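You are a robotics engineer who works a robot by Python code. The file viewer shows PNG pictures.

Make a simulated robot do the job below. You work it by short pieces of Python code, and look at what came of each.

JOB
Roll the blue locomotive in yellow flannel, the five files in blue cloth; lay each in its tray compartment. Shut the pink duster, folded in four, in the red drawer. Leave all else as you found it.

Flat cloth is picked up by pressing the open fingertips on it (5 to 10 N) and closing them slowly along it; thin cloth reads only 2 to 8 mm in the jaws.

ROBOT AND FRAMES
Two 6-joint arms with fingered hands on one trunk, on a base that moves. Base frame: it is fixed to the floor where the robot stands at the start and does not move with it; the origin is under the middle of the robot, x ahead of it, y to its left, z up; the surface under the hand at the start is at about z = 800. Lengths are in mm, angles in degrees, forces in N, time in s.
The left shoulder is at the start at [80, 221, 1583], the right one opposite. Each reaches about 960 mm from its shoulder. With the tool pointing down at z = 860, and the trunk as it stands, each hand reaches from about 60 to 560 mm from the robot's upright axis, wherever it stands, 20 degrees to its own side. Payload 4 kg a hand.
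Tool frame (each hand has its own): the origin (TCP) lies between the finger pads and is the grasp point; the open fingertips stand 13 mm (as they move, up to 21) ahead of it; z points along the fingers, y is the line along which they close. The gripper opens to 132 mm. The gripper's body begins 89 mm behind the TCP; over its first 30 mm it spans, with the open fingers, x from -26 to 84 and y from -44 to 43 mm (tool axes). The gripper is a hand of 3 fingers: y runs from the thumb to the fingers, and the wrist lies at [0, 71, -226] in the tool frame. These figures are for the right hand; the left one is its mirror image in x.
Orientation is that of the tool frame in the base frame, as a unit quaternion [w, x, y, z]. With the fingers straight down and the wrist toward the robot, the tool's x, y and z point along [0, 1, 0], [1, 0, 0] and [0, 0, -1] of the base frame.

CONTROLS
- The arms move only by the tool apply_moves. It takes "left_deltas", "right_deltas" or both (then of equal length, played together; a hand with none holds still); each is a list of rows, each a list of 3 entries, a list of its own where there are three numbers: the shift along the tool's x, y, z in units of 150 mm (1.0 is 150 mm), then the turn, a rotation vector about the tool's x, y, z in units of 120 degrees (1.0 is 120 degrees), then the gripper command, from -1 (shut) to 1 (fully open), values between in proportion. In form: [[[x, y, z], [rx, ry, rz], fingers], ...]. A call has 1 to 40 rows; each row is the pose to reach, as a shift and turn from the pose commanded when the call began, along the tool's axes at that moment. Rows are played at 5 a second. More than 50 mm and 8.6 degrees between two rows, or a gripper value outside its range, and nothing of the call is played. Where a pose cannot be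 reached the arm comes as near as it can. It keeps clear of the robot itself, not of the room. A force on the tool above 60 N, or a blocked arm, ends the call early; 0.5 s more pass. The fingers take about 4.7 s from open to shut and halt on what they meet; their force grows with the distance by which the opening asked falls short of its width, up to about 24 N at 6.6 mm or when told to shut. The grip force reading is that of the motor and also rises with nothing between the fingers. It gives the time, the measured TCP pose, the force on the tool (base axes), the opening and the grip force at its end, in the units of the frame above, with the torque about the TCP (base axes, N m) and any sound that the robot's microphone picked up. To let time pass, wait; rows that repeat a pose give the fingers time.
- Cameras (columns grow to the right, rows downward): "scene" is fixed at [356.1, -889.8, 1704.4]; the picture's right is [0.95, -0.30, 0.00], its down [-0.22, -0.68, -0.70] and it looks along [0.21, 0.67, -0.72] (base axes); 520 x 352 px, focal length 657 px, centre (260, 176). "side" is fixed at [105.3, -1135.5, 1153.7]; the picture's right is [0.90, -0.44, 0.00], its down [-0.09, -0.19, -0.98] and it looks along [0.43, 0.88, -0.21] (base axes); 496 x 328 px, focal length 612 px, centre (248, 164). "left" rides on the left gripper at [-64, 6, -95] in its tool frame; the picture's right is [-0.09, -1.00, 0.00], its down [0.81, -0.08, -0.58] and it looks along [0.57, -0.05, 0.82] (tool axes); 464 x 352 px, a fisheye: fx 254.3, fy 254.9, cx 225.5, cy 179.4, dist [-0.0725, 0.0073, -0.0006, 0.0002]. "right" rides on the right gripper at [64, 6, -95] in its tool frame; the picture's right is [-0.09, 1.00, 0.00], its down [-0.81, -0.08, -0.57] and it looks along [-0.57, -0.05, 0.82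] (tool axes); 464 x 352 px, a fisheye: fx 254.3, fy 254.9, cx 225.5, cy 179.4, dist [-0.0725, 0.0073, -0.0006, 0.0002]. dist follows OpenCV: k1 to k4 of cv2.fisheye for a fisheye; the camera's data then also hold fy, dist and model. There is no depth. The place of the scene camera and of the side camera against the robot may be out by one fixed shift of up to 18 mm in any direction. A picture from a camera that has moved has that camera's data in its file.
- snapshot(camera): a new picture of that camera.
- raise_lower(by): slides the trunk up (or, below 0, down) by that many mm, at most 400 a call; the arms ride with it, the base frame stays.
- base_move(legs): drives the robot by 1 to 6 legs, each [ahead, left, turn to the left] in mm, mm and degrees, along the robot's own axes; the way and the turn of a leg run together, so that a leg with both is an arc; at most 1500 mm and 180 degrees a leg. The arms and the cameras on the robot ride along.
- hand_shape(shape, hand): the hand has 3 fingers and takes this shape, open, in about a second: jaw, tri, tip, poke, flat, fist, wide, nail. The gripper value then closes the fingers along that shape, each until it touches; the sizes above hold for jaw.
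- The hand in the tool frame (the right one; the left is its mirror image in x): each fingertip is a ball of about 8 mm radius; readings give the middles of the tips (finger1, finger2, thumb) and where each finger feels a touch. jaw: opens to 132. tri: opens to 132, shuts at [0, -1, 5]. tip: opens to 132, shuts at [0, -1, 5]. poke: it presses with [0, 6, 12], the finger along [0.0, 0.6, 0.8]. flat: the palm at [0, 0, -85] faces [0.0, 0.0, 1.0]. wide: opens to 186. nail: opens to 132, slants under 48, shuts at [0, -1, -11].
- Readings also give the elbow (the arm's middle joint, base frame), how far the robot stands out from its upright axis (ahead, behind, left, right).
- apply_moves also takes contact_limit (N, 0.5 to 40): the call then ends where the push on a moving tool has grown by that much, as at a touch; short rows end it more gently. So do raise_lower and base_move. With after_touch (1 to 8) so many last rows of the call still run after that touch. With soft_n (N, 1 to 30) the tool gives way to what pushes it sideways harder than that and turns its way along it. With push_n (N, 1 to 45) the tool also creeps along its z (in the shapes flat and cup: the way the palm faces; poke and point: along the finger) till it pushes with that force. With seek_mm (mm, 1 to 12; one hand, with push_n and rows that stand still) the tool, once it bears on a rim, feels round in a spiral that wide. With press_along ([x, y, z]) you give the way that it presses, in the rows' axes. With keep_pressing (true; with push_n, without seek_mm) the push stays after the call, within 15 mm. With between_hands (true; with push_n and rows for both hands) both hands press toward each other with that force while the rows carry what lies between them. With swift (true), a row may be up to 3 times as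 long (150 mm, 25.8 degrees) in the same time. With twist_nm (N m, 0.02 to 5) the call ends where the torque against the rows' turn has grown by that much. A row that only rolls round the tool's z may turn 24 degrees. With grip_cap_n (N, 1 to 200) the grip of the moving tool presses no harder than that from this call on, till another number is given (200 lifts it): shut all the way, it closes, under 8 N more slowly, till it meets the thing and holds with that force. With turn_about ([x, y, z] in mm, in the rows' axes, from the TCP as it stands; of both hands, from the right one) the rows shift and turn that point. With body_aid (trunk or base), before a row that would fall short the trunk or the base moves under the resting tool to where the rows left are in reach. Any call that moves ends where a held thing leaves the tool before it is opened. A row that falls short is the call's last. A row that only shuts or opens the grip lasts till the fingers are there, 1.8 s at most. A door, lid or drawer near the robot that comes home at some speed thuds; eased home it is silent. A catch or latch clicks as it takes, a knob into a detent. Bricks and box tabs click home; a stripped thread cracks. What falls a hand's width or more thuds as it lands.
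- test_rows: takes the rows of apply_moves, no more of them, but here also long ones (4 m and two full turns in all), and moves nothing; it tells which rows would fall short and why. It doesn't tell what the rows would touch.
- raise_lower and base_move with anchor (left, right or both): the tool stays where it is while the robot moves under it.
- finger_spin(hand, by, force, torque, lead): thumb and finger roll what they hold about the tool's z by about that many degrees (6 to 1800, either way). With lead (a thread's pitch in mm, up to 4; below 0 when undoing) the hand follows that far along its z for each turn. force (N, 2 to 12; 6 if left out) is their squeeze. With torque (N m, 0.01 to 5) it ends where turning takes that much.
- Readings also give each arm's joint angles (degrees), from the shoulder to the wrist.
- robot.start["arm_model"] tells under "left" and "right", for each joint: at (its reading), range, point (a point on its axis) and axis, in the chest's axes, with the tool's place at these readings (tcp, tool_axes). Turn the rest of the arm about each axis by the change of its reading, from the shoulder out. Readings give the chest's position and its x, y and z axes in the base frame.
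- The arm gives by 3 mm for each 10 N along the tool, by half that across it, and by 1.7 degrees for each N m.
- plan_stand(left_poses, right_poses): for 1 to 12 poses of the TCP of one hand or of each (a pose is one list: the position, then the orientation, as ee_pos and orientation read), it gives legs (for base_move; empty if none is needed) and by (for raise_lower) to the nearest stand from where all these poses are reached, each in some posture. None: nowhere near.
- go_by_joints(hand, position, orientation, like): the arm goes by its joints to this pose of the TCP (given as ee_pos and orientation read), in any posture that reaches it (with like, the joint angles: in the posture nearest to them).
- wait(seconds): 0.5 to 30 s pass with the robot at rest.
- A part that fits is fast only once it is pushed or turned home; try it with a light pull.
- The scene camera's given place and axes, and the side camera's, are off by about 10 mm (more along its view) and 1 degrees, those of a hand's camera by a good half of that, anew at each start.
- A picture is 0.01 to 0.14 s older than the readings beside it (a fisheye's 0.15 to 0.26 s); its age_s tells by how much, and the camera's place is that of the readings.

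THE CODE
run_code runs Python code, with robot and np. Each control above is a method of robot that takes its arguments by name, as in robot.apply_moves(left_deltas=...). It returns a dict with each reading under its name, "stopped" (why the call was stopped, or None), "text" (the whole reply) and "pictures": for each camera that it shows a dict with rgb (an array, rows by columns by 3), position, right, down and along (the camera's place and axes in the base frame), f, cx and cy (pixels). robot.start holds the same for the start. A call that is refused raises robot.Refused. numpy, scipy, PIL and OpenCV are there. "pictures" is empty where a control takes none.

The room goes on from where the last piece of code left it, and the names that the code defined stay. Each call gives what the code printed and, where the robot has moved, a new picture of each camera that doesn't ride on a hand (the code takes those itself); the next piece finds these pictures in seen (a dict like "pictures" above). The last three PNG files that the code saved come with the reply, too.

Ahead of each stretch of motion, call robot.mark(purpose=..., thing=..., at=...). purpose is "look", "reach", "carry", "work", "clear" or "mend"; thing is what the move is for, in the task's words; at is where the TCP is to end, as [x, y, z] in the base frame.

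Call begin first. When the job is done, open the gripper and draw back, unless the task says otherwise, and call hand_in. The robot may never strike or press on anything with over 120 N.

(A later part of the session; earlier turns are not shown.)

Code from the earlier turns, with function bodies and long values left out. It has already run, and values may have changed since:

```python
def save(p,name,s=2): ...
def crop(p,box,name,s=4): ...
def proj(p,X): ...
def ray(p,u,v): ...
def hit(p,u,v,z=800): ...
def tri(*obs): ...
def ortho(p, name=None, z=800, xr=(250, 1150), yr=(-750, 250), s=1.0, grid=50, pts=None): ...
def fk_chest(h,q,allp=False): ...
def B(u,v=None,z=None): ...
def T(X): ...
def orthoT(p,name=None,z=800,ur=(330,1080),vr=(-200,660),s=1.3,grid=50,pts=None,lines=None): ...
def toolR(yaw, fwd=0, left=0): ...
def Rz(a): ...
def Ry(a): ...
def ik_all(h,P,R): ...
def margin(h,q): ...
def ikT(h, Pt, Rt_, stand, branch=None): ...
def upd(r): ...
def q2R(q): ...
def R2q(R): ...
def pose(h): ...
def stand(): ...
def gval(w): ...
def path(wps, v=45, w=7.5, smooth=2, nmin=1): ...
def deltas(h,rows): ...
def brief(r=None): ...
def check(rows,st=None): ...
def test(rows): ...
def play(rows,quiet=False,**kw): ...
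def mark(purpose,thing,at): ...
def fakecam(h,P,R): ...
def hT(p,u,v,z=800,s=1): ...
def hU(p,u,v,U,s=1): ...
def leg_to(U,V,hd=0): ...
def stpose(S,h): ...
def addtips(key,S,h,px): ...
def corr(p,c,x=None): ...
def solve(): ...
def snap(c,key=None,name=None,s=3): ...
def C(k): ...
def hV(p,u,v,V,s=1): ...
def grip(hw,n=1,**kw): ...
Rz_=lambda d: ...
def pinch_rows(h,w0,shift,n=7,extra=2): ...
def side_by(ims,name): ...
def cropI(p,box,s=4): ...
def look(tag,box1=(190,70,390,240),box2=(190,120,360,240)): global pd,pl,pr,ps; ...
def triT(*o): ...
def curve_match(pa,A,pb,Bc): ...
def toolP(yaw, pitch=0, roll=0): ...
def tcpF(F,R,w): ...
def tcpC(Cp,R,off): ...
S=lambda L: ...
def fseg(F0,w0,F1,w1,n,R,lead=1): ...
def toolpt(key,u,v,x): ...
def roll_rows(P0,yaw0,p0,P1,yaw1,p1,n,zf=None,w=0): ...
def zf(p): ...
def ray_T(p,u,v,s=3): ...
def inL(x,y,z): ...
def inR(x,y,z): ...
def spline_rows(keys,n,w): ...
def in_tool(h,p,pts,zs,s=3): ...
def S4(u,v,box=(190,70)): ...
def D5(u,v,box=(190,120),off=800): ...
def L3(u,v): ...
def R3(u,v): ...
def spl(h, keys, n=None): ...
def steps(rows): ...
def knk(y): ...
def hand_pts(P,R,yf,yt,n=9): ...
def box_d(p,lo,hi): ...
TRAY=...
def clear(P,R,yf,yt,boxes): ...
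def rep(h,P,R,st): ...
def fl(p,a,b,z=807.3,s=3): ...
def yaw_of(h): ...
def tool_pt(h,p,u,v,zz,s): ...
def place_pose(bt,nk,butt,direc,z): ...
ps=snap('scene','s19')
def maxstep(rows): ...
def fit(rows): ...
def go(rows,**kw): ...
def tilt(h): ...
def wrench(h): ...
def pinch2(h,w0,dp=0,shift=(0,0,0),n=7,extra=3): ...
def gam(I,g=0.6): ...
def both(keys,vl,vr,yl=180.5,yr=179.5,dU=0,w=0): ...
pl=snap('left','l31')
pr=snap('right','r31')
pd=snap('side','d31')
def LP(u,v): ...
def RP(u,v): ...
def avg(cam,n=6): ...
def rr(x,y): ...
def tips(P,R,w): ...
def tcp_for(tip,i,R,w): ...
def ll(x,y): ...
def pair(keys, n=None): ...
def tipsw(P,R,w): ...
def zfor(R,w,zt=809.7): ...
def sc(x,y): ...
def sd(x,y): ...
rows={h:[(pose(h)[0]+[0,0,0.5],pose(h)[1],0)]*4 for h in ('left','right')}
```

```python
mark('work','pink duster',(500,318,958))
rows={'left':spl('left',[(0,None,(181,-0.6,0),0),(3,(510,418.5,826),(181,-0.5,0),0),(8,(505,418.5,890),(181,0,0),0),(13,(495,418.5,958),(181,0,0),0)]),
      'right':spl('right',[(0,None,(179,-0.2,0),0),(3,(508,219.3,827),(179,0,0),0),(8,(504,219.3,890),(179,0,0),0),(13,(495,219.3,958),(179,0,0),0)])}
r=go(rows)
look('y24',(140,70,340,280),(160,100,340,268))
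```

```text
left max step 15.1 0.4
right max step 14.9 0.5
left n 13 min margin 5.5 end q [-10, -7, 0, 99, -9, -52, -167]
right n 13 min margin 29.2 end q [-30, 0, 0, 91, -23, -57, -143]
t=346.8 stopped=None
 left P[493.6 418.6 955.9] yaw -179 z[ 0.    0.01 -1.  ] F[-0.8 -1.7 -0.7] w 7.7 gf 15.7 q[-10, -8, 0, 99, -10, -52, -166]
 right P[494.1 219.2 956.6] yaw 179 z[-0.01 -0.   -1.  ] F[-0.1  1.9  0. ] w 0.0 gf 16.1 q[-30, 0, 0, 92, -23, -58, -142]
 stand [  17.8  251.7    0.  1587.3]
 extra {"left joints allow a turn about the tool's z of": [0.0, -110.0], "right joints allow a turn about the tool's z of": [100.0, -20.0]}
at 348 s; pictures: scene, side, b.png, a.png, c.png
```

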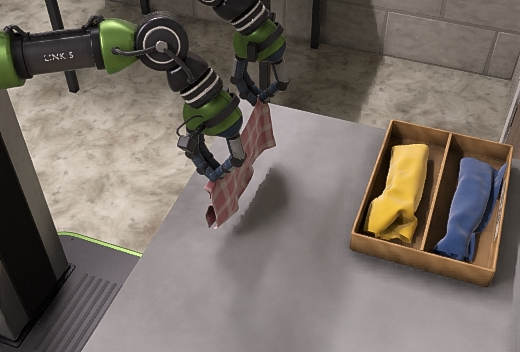

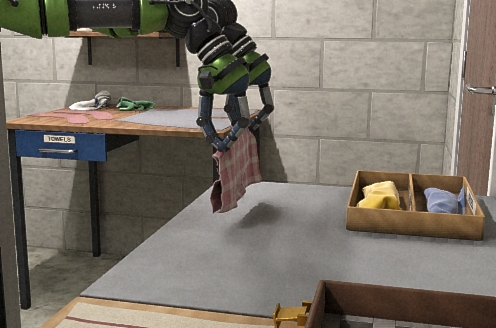

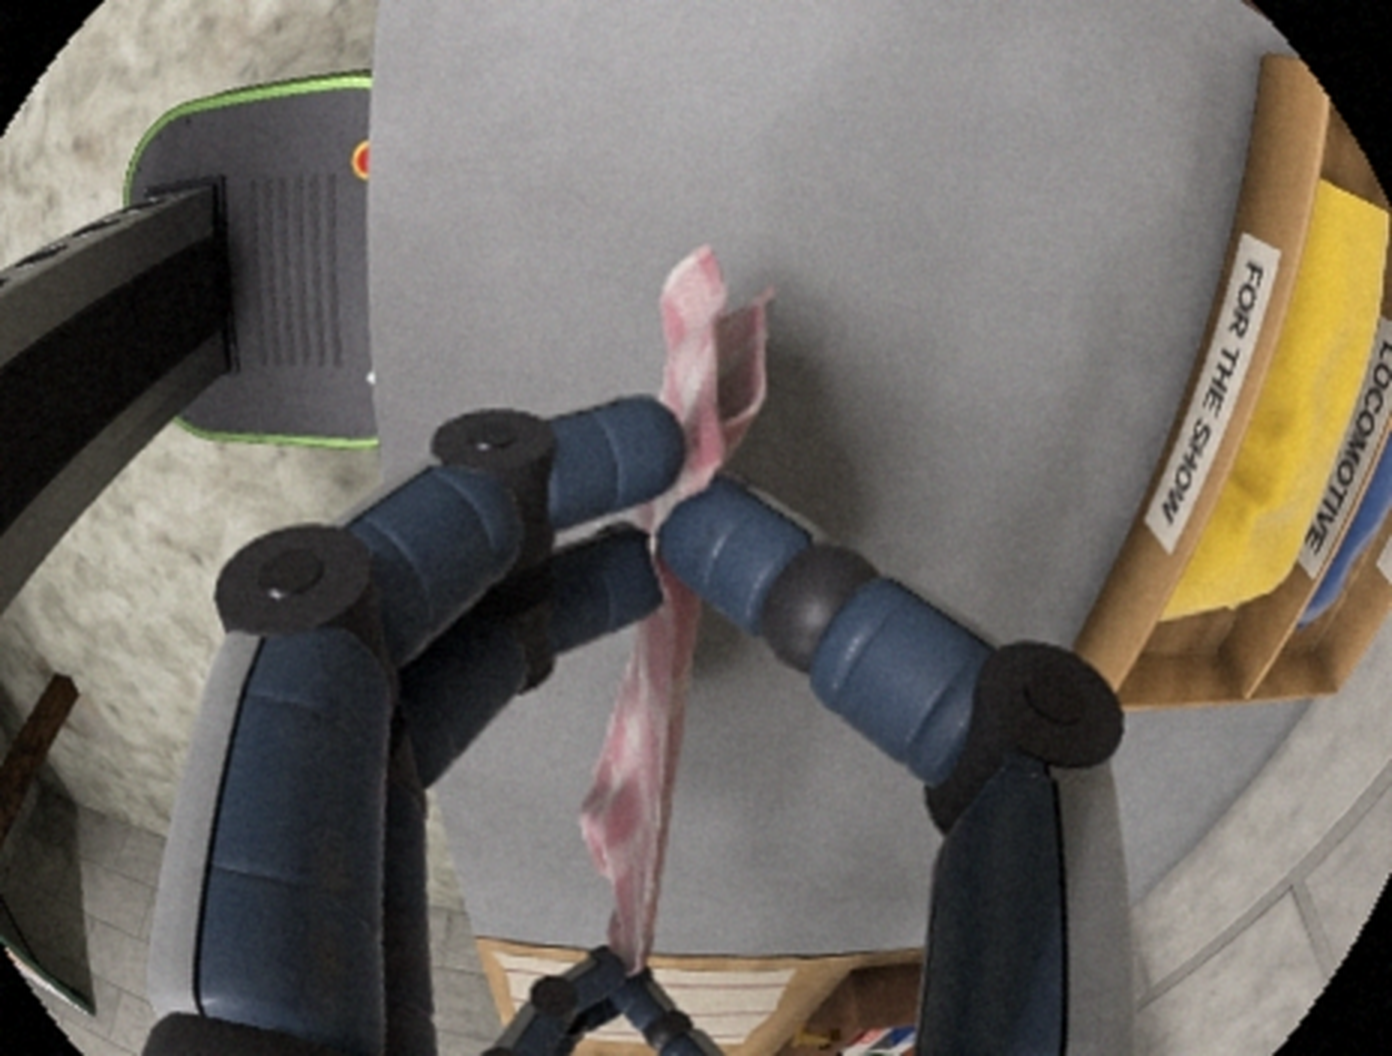

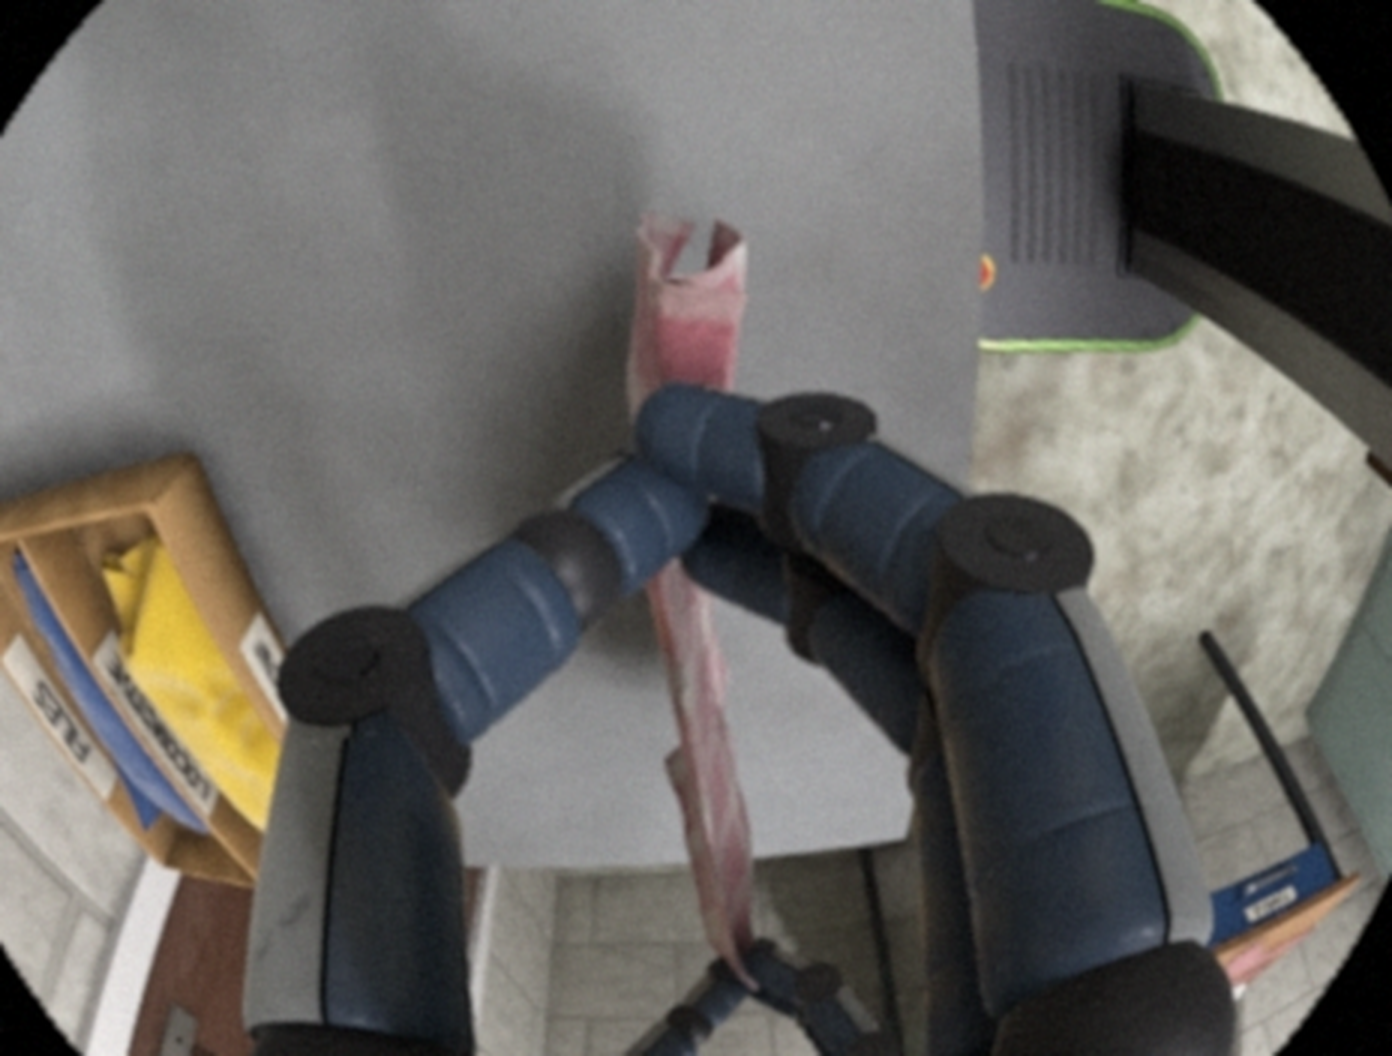

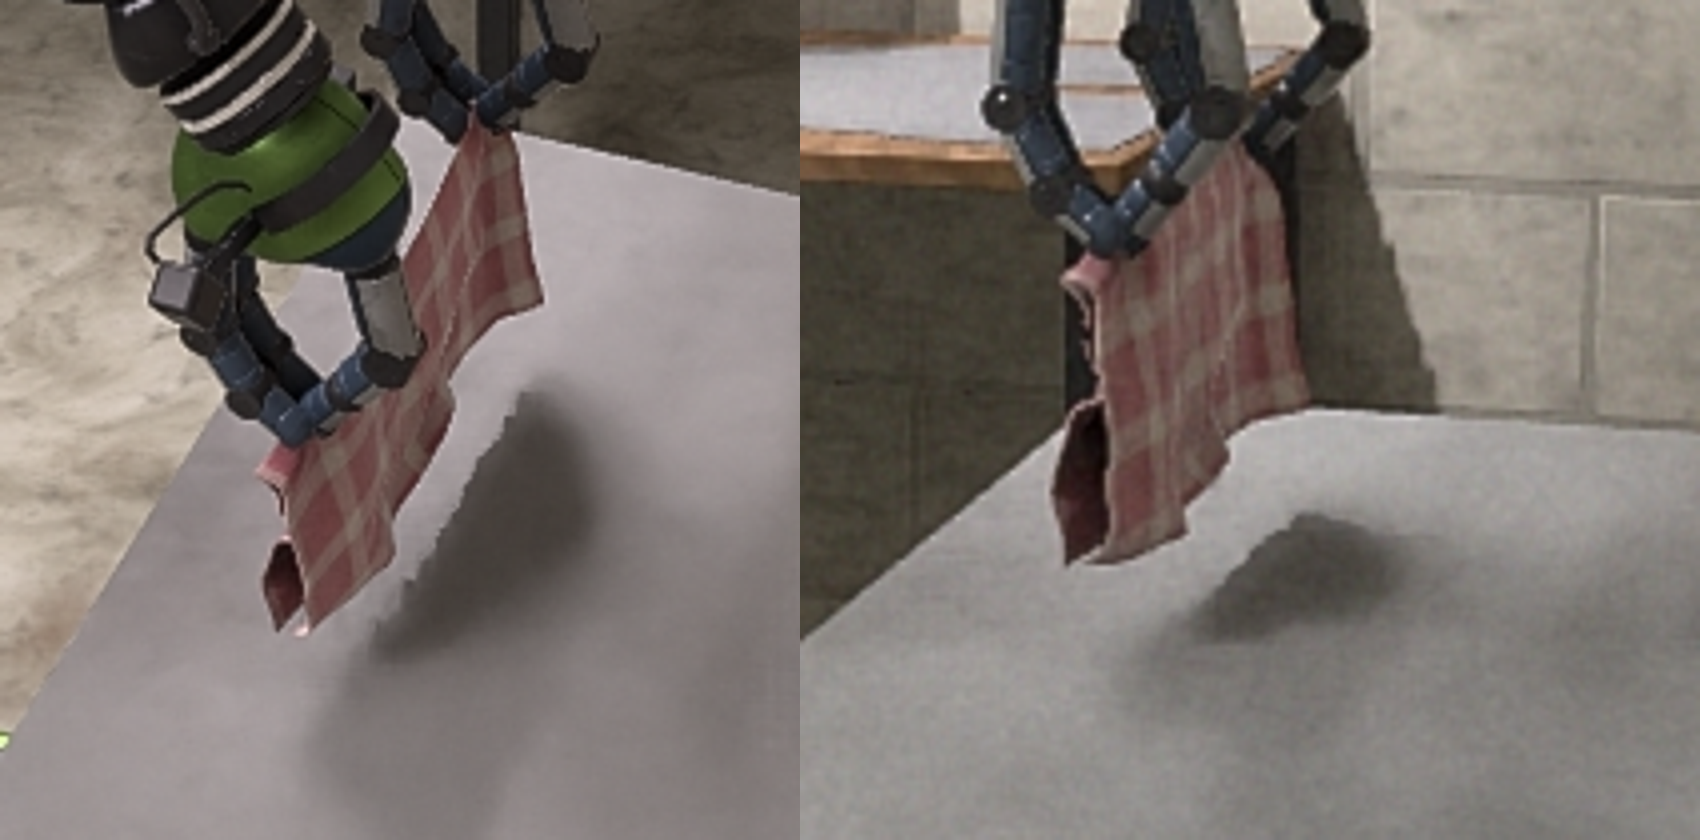

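```python
def sc(x,y): return (ps,140+x/4,70+y/4)
def sd(x,y): return (pd,160+(x-800)/5,100+y/5)
print('C',triT(ll(773,287),sc(543,300),sd(1310,405)))
print('A',triT(rr(716,220),sc(277,632),sd(1066,567)))
print('Dfold',triT(rr(648,215),sc(310,632),sd(1105,563)))
mark('work','pink duster',(640,305,832))
def p2(keys):
    return {'left':spl('left',[(0,None,(181,0,0),0)]+[(t,(U,V+99.2,z),(yl,p,0),0) for t,U,V,z,p,yl in keys]),
            'right':spl('right',[(0,None,(179,0,0),0)]+[(t,(U,V-99.2,z),(179,p,0),0) for t,U,V,z,p,yl in keys])}
rows=p2([(3,510,314,942,0,182),(6,553,308,924,-2,183),(9,588,305,902,-4,184),(12,615,304,872,-6,184)])
r=go(rows)
look('y25',(170,90,370,300),(180,110,360,278))
```

```text
C (array([521.5, 426.4, 842.5]), array([0.6, 0.4, 0.9]))
A (array([482. , 199.4, 834. ]), array([0.1, 0.4, 0.5]))
Dfold (array([499.1, 196. , 839.9]), array([2.4, 3.4, 2.4]))
left max step 17.3 0.9
right max step 17.3 0.8
left n 12 min margin 6.5 end q [-9, 21, 0, 50, -12, -38, -160]
right n 12 min margin 24.1 end q [-20, 27, 0, 39, -20, -36, -146]
t=351.6 stopped=None
 left P[616.5 402.8 871.9] yaw -176 z[-0.1  -0.01 -0.99] F[-0.8 -0.6  0. ] w 7.7 gf 15.9 q[-9, 20, 0, 52, -11, -39, -161]
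 right P[616.3 205.2 871.6] yaw 179 z[-0.1  -0.   -0.99] F[0.  0.9 0.3] w 0.0 gf 16.2 q[-21, 26, 0, 42, -20, -38, -146]
 stand [  20.5  251.8    0.  1587.3]
 extra {"left joints allow a turn about the tool's z of": [0.0, -60.0], "right joints allow a turn about the tool's z of": [30.0, -10.0]}
at 352 s; pictures: scene, side, b.png, a.png, c.png
```

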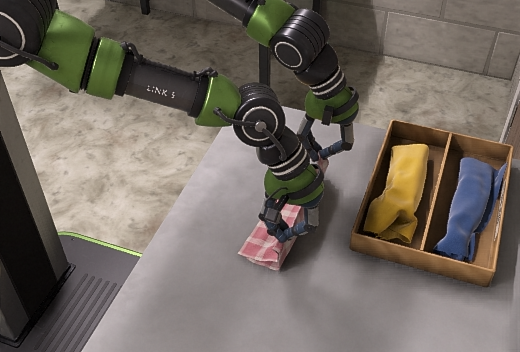

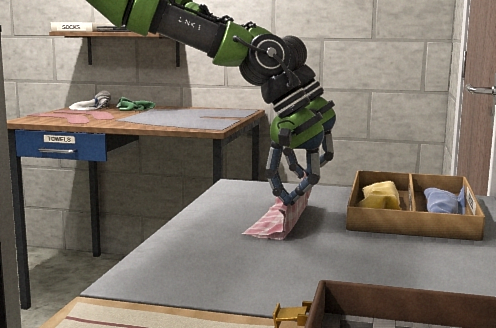

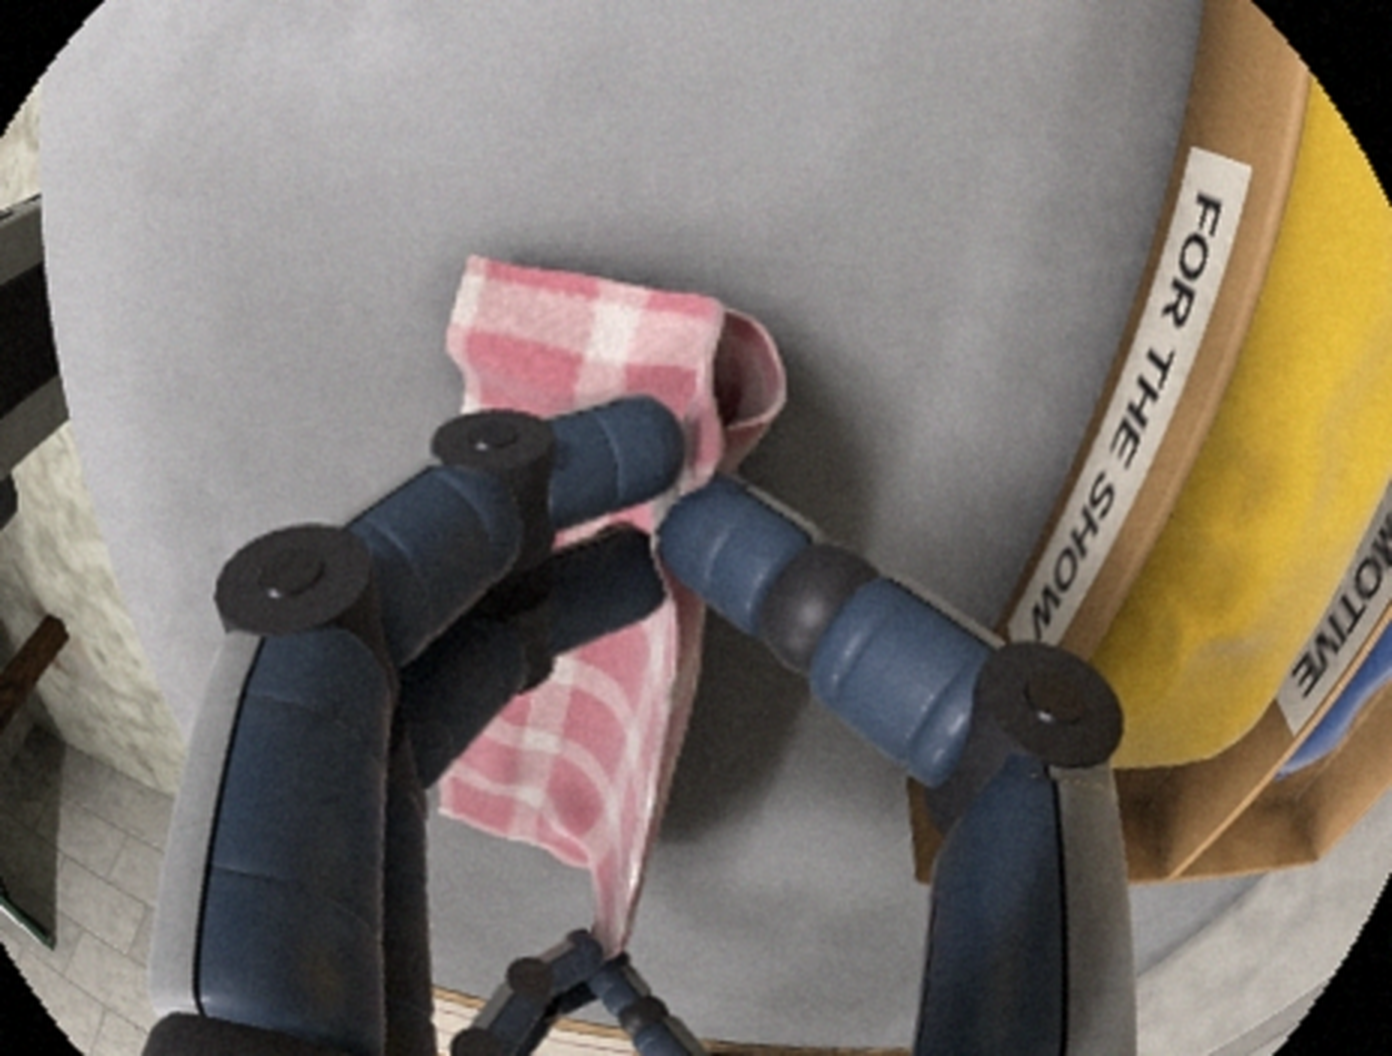

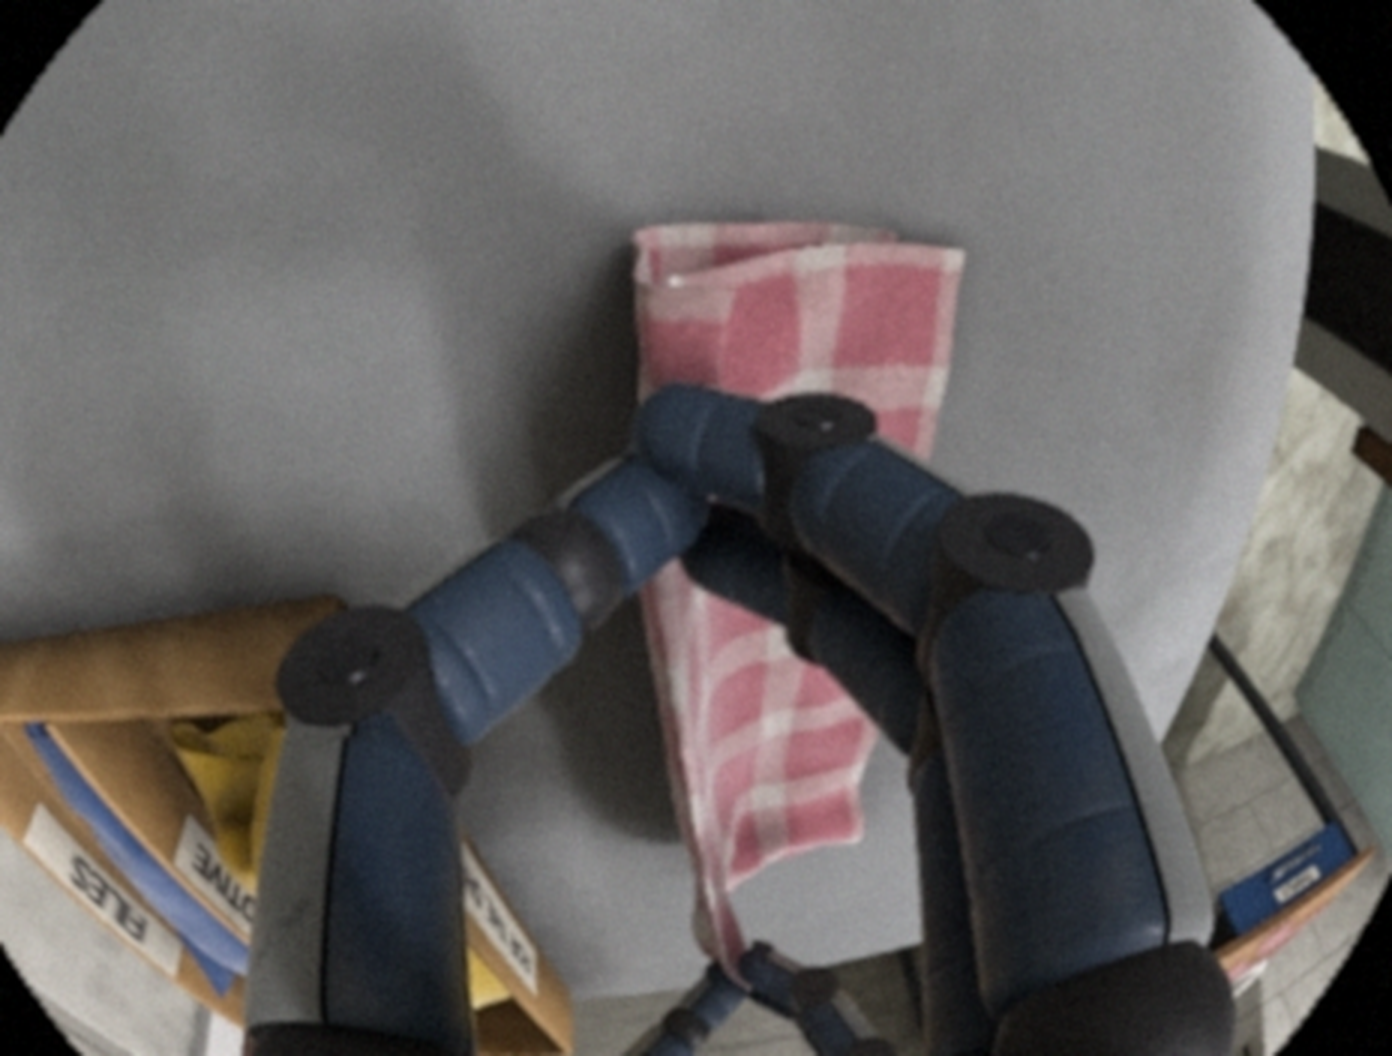

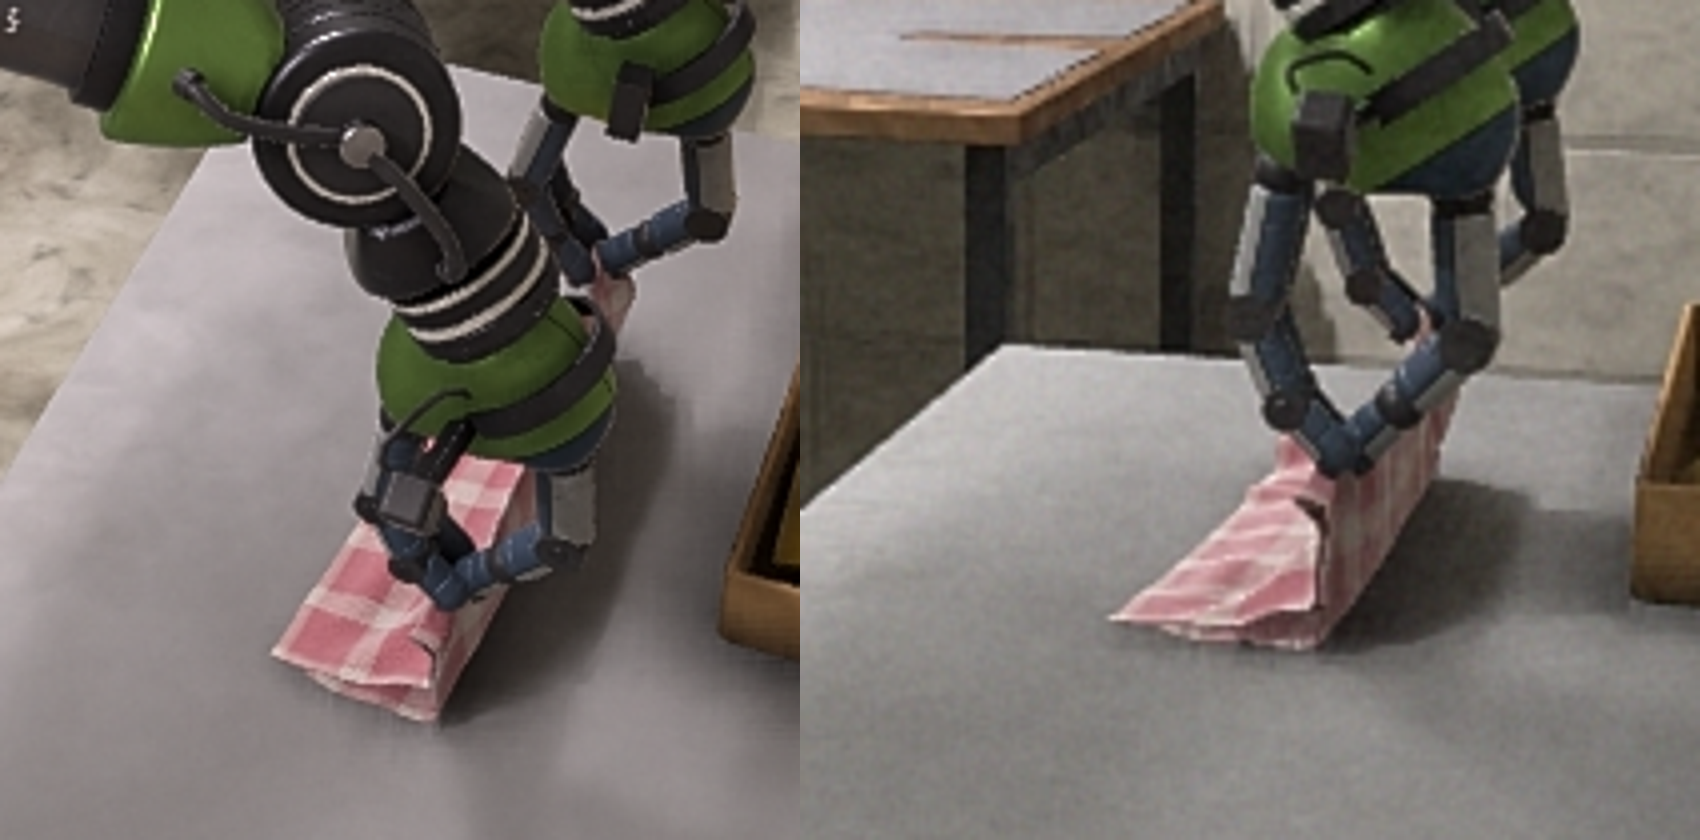

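```python
for u,v in ((1205,0),(1150,400),(1085,620),(908,782)): print('wall foot',hT(pl,u,v,800.5,3))
for u,v in ((1310,60),(1225,440),(1150,640)): print('rim',hT(pl,u,v,844.5,3))
print('A',hT(pr,965,250,810,3),'D',hT(pr,897,235,803,3),'B',hT(pl,468,257,808,3))
r=upd(robot.raise_lower(by=-170,anchor='both')); brief(r)
for U in (660,664,668):
    print(U,[clear(np.array([U,400,824.]),toolP(184,p),w/2+8.3,-w/2-8.3,{'near':TRAY['near']}) for p,w in ((-3,0),(-3,14),(0,14),(0,22))])
```

```text
wall foot [715.  530.1 800.5]
wall foot [730.6 421.2 800.5]
wall foot [744.9 348.8 800.5]
wall foot [717.  262.6 800.5]
rim [716.7 516.7 844.5]
rim [723.6 431.9 844.5]
rim [733.1 378.8 844.5]
A [541.6 184.2 810. ] D [556.4 181.7 803. ] B [560.4 420.1 808. ]
t=354.6 stopped=None
 left P[616.2 402.7 873. ] yaw -176 z[-0.1  -0.01 -0.99] F[-0.8 -0.8  0. ] w 7.7 gf 15.8 q[-9, 15, 0, 88, -7, -70, -167]
 right P[615.8 205.4 872.9] yaw 179 z[-0.1  -0.   -0.99] F[-0.3  0.9  0.2] w 0.0 gf 16.3 q[-21, 19, 0, 82, -13, -69, -157]
 stand [  19.3  251.7    0.  1417.6]
660 [{'near': np.float64(9.2)}, {'near': np.float64(6.1)}, {'near': np.float64(8.5)}, {'near': np.float64(6.8)}]
664 [{'near': np.float64(6.5)}, {'near': np.float64(2.9)}, {'near': np.float64(5.4)}, {'near': np.float64(3.4)}]
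668 [{'near': np.float64(3.1)}, {'near': np.float64(0.3)}, {'near': np.float64(2.2)}, {'near': np.float64(-0.1)}]
at 355 s; pictures: scene, side
```

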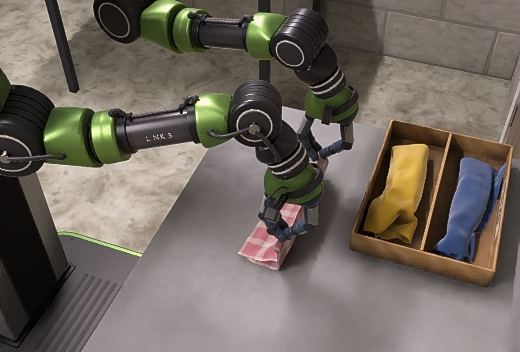

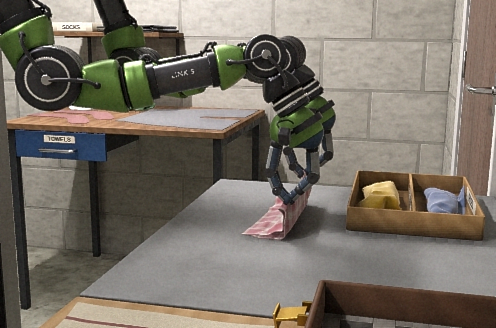

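```python
mark('work','pink duster',(663,304,827))
def p2(keys,p0,y0):
    return {'left':spl('left',[(0,None,(y0,p0,0),0)]+[(t,(U,V+99.0,z),(yl,p,0),0) for t,U,V,z,p,yl in keys]),
            'right':spl('right',[(0,None,(179,p0,0),0)]+[(t,(U-2,V-99.0,z),(179,p,0),0) for t,U,V,z,p,yl in keys])}
rows=p2([(3,640,302,864,-5,184.5),(6,656,300,847,-3,185),(9,663,299,828,-1,185)],-6,184)
r=go(rows)
look('y26',(190,110,390,310),(200,120,380,280))
```

```text
left max step 9.2 0.7
right max step 8.5 0.7
left n 9 min margin 5.7 end q [-9, 20, 0, 72, -11, -54, -162]
right n 9 min margin 14.2 end q [-19, 24, 0, 67, -15, -54, -155]
t=357.1 stopped=None
 left P[662.6 398.4 827.4] yaw -175 z[-0.02  0.01 -1.  ] F[-0.7 -1.5  0.3] w 7.7 gf 15.4 q[-9, 20, 0, 73, -11, -55, -163]
 right P[661.  199.8 827.4] yaw 179 z[-0.02  0.   -1.  ] F[-0.4  1.5  0.3] w 0.0 gf 16.0 q[-19, 23, 0, 68, -15, -55, -156]
 stand [  19.6  251.6    0.  1417.8]
 extra {"left joints allow a turn about the tool's z of": [0.0, -110.0], "right joints allow a turn about the tool's z of": [90.0, -10.0]}
at 357 s; pictures: scene, side, b.png, a.png, c.png
```

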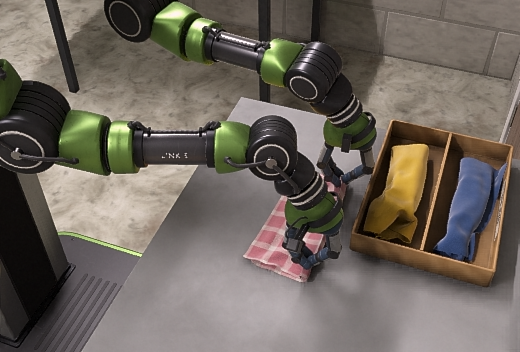

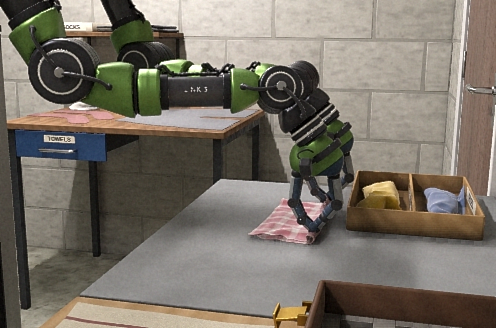

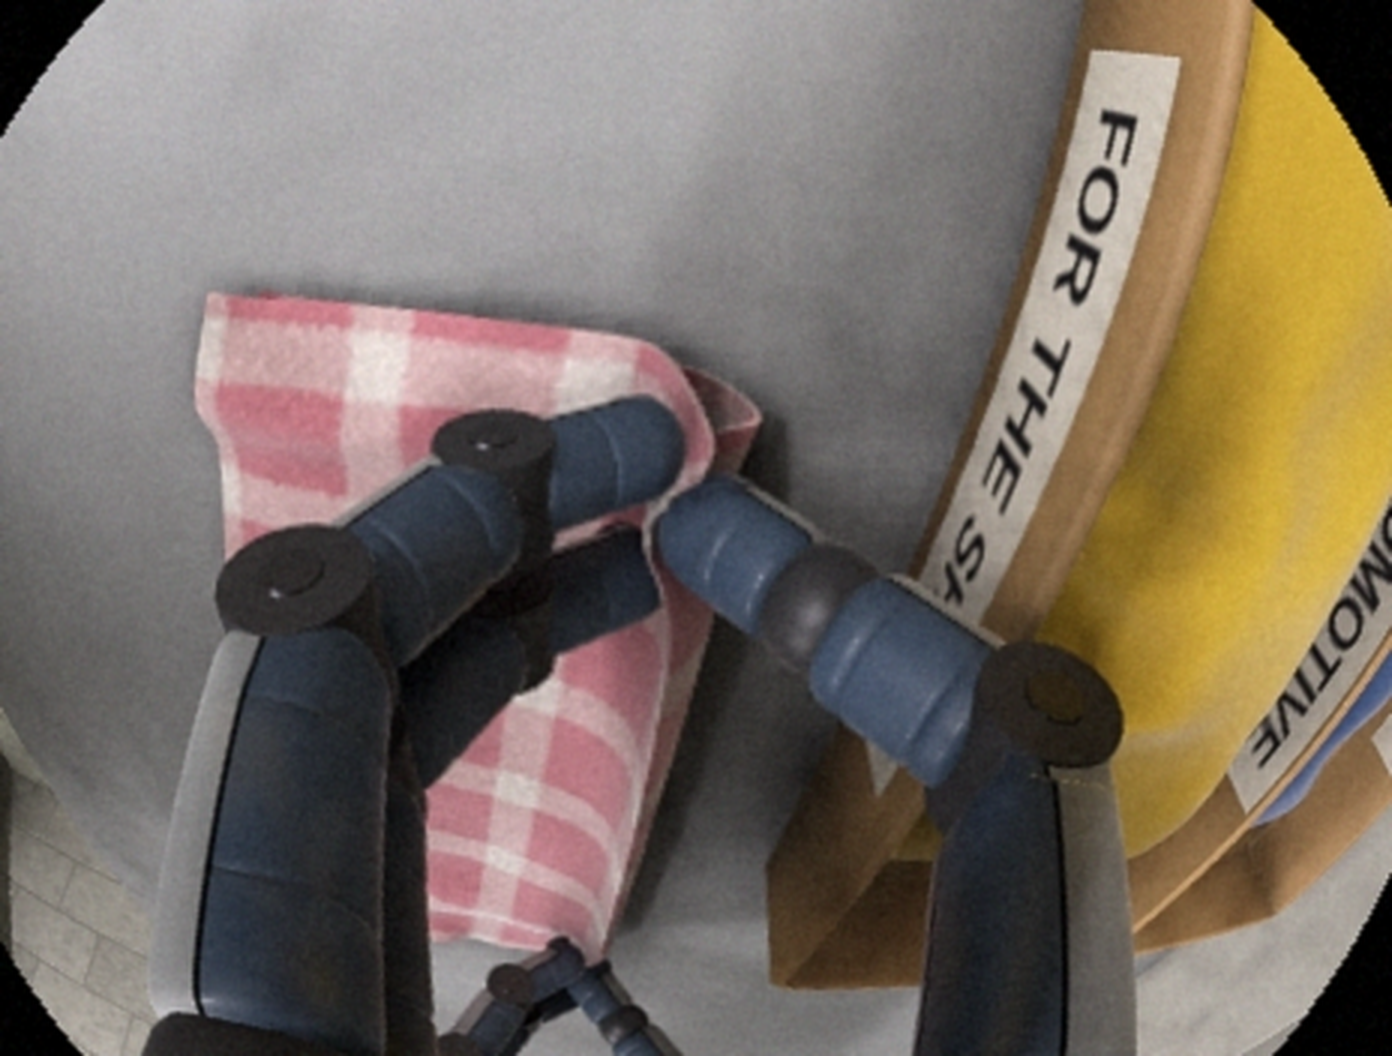

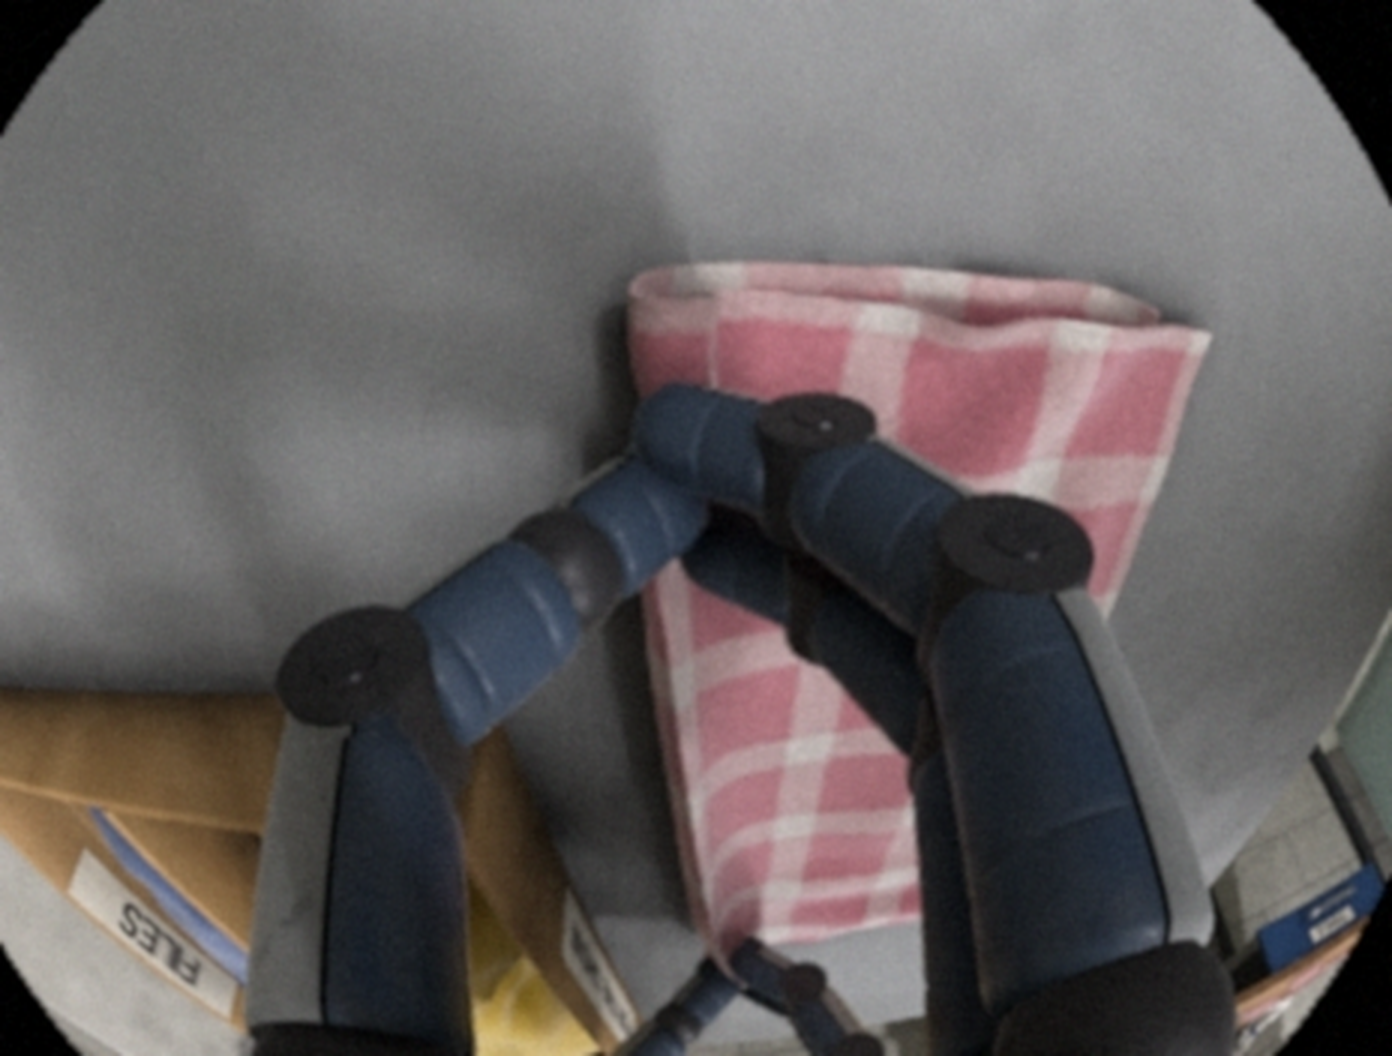

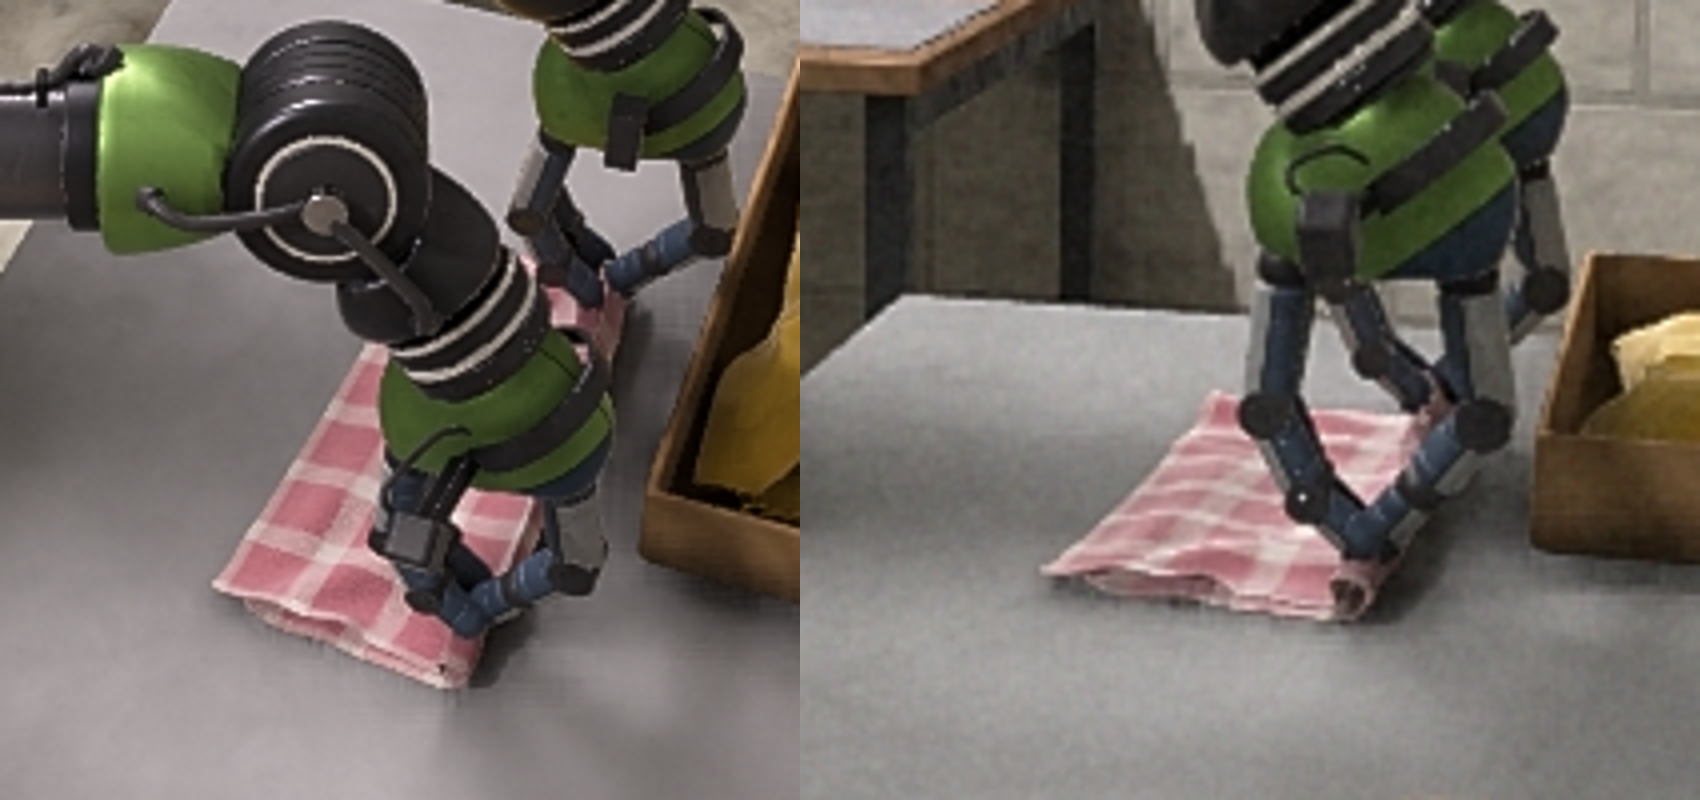

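```python
mark('clear','pink duster',(664,299,865))
kl=[(0,None,(185,-1,0),0),(2,(664.5,398.2,825),(185,3,0),14),(4,(666,398.2,826),(185,6,0),17),(6,(667,398,840),(185,6,0),17),(9,(655,396,875),(186,6,0),22)]
kr=[(0,None,(179,-1,0),0),(2,(664,200,825),(179,2,0),14),(4,(667,200,826),(179,3,0),17),(6,(668,200,840),(179,3,0),17),(9,(655,196,875),(179,4,0),22)]
rows={'left':spl('left',kl),'right':spl('right',kr)}
print([clear(P,R,w/2+8.3,-w/2-8.3,{'near':TRAY['near']})['near'] for P,R,w in rows['left']])
r=go(rows)
look('y27',(190,110,390,310),(200,120,380,280))
```

```text
[np.float64(7.7), np.float64(7.8), np.float64(7.7), np.float64(8.3), np.float64(10.0), np.float64(13.9), np.float64(18.2), np.float64(27.2), np.float64(39.3)]
left max step 14.9 2.5
right max step 15.2 1.9
left n 9 min margin 10.4 end q [-11, 15, 0, 86, -14, -56, -160]
right n 9 min margin 15.8 end q [-19, 19, 0, 80, -17, -58, -156]
t=359.5 stopped=None
 left P[654.6 396.3 875.2] yaw -174 z[ 0.11  0.01 -0.99] F[-0.6  0.4  0.1] w 21.8 gf 0.0 q[-11, 14, 0, 88, -14, -57, -160]
 right P[654.5 196.  874.3] yaw 179 z[ 0.07 -0.   -1.  ] F[ 0.1 -0.2 -0.2] w 21.8 gf 0.1 q[-20, 19, 0, 81, -16, -59, -156]
 stand [  19.   251.5    0.  1417.8]
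 extra {"left joints allow a turn about the tool's z of": [0.0, -120.0], "right joints allow a turn about the tool's z of": [130.0, -10.0]}
at 359 s; pictures: scene, side, b.png, a.png, c.png
```

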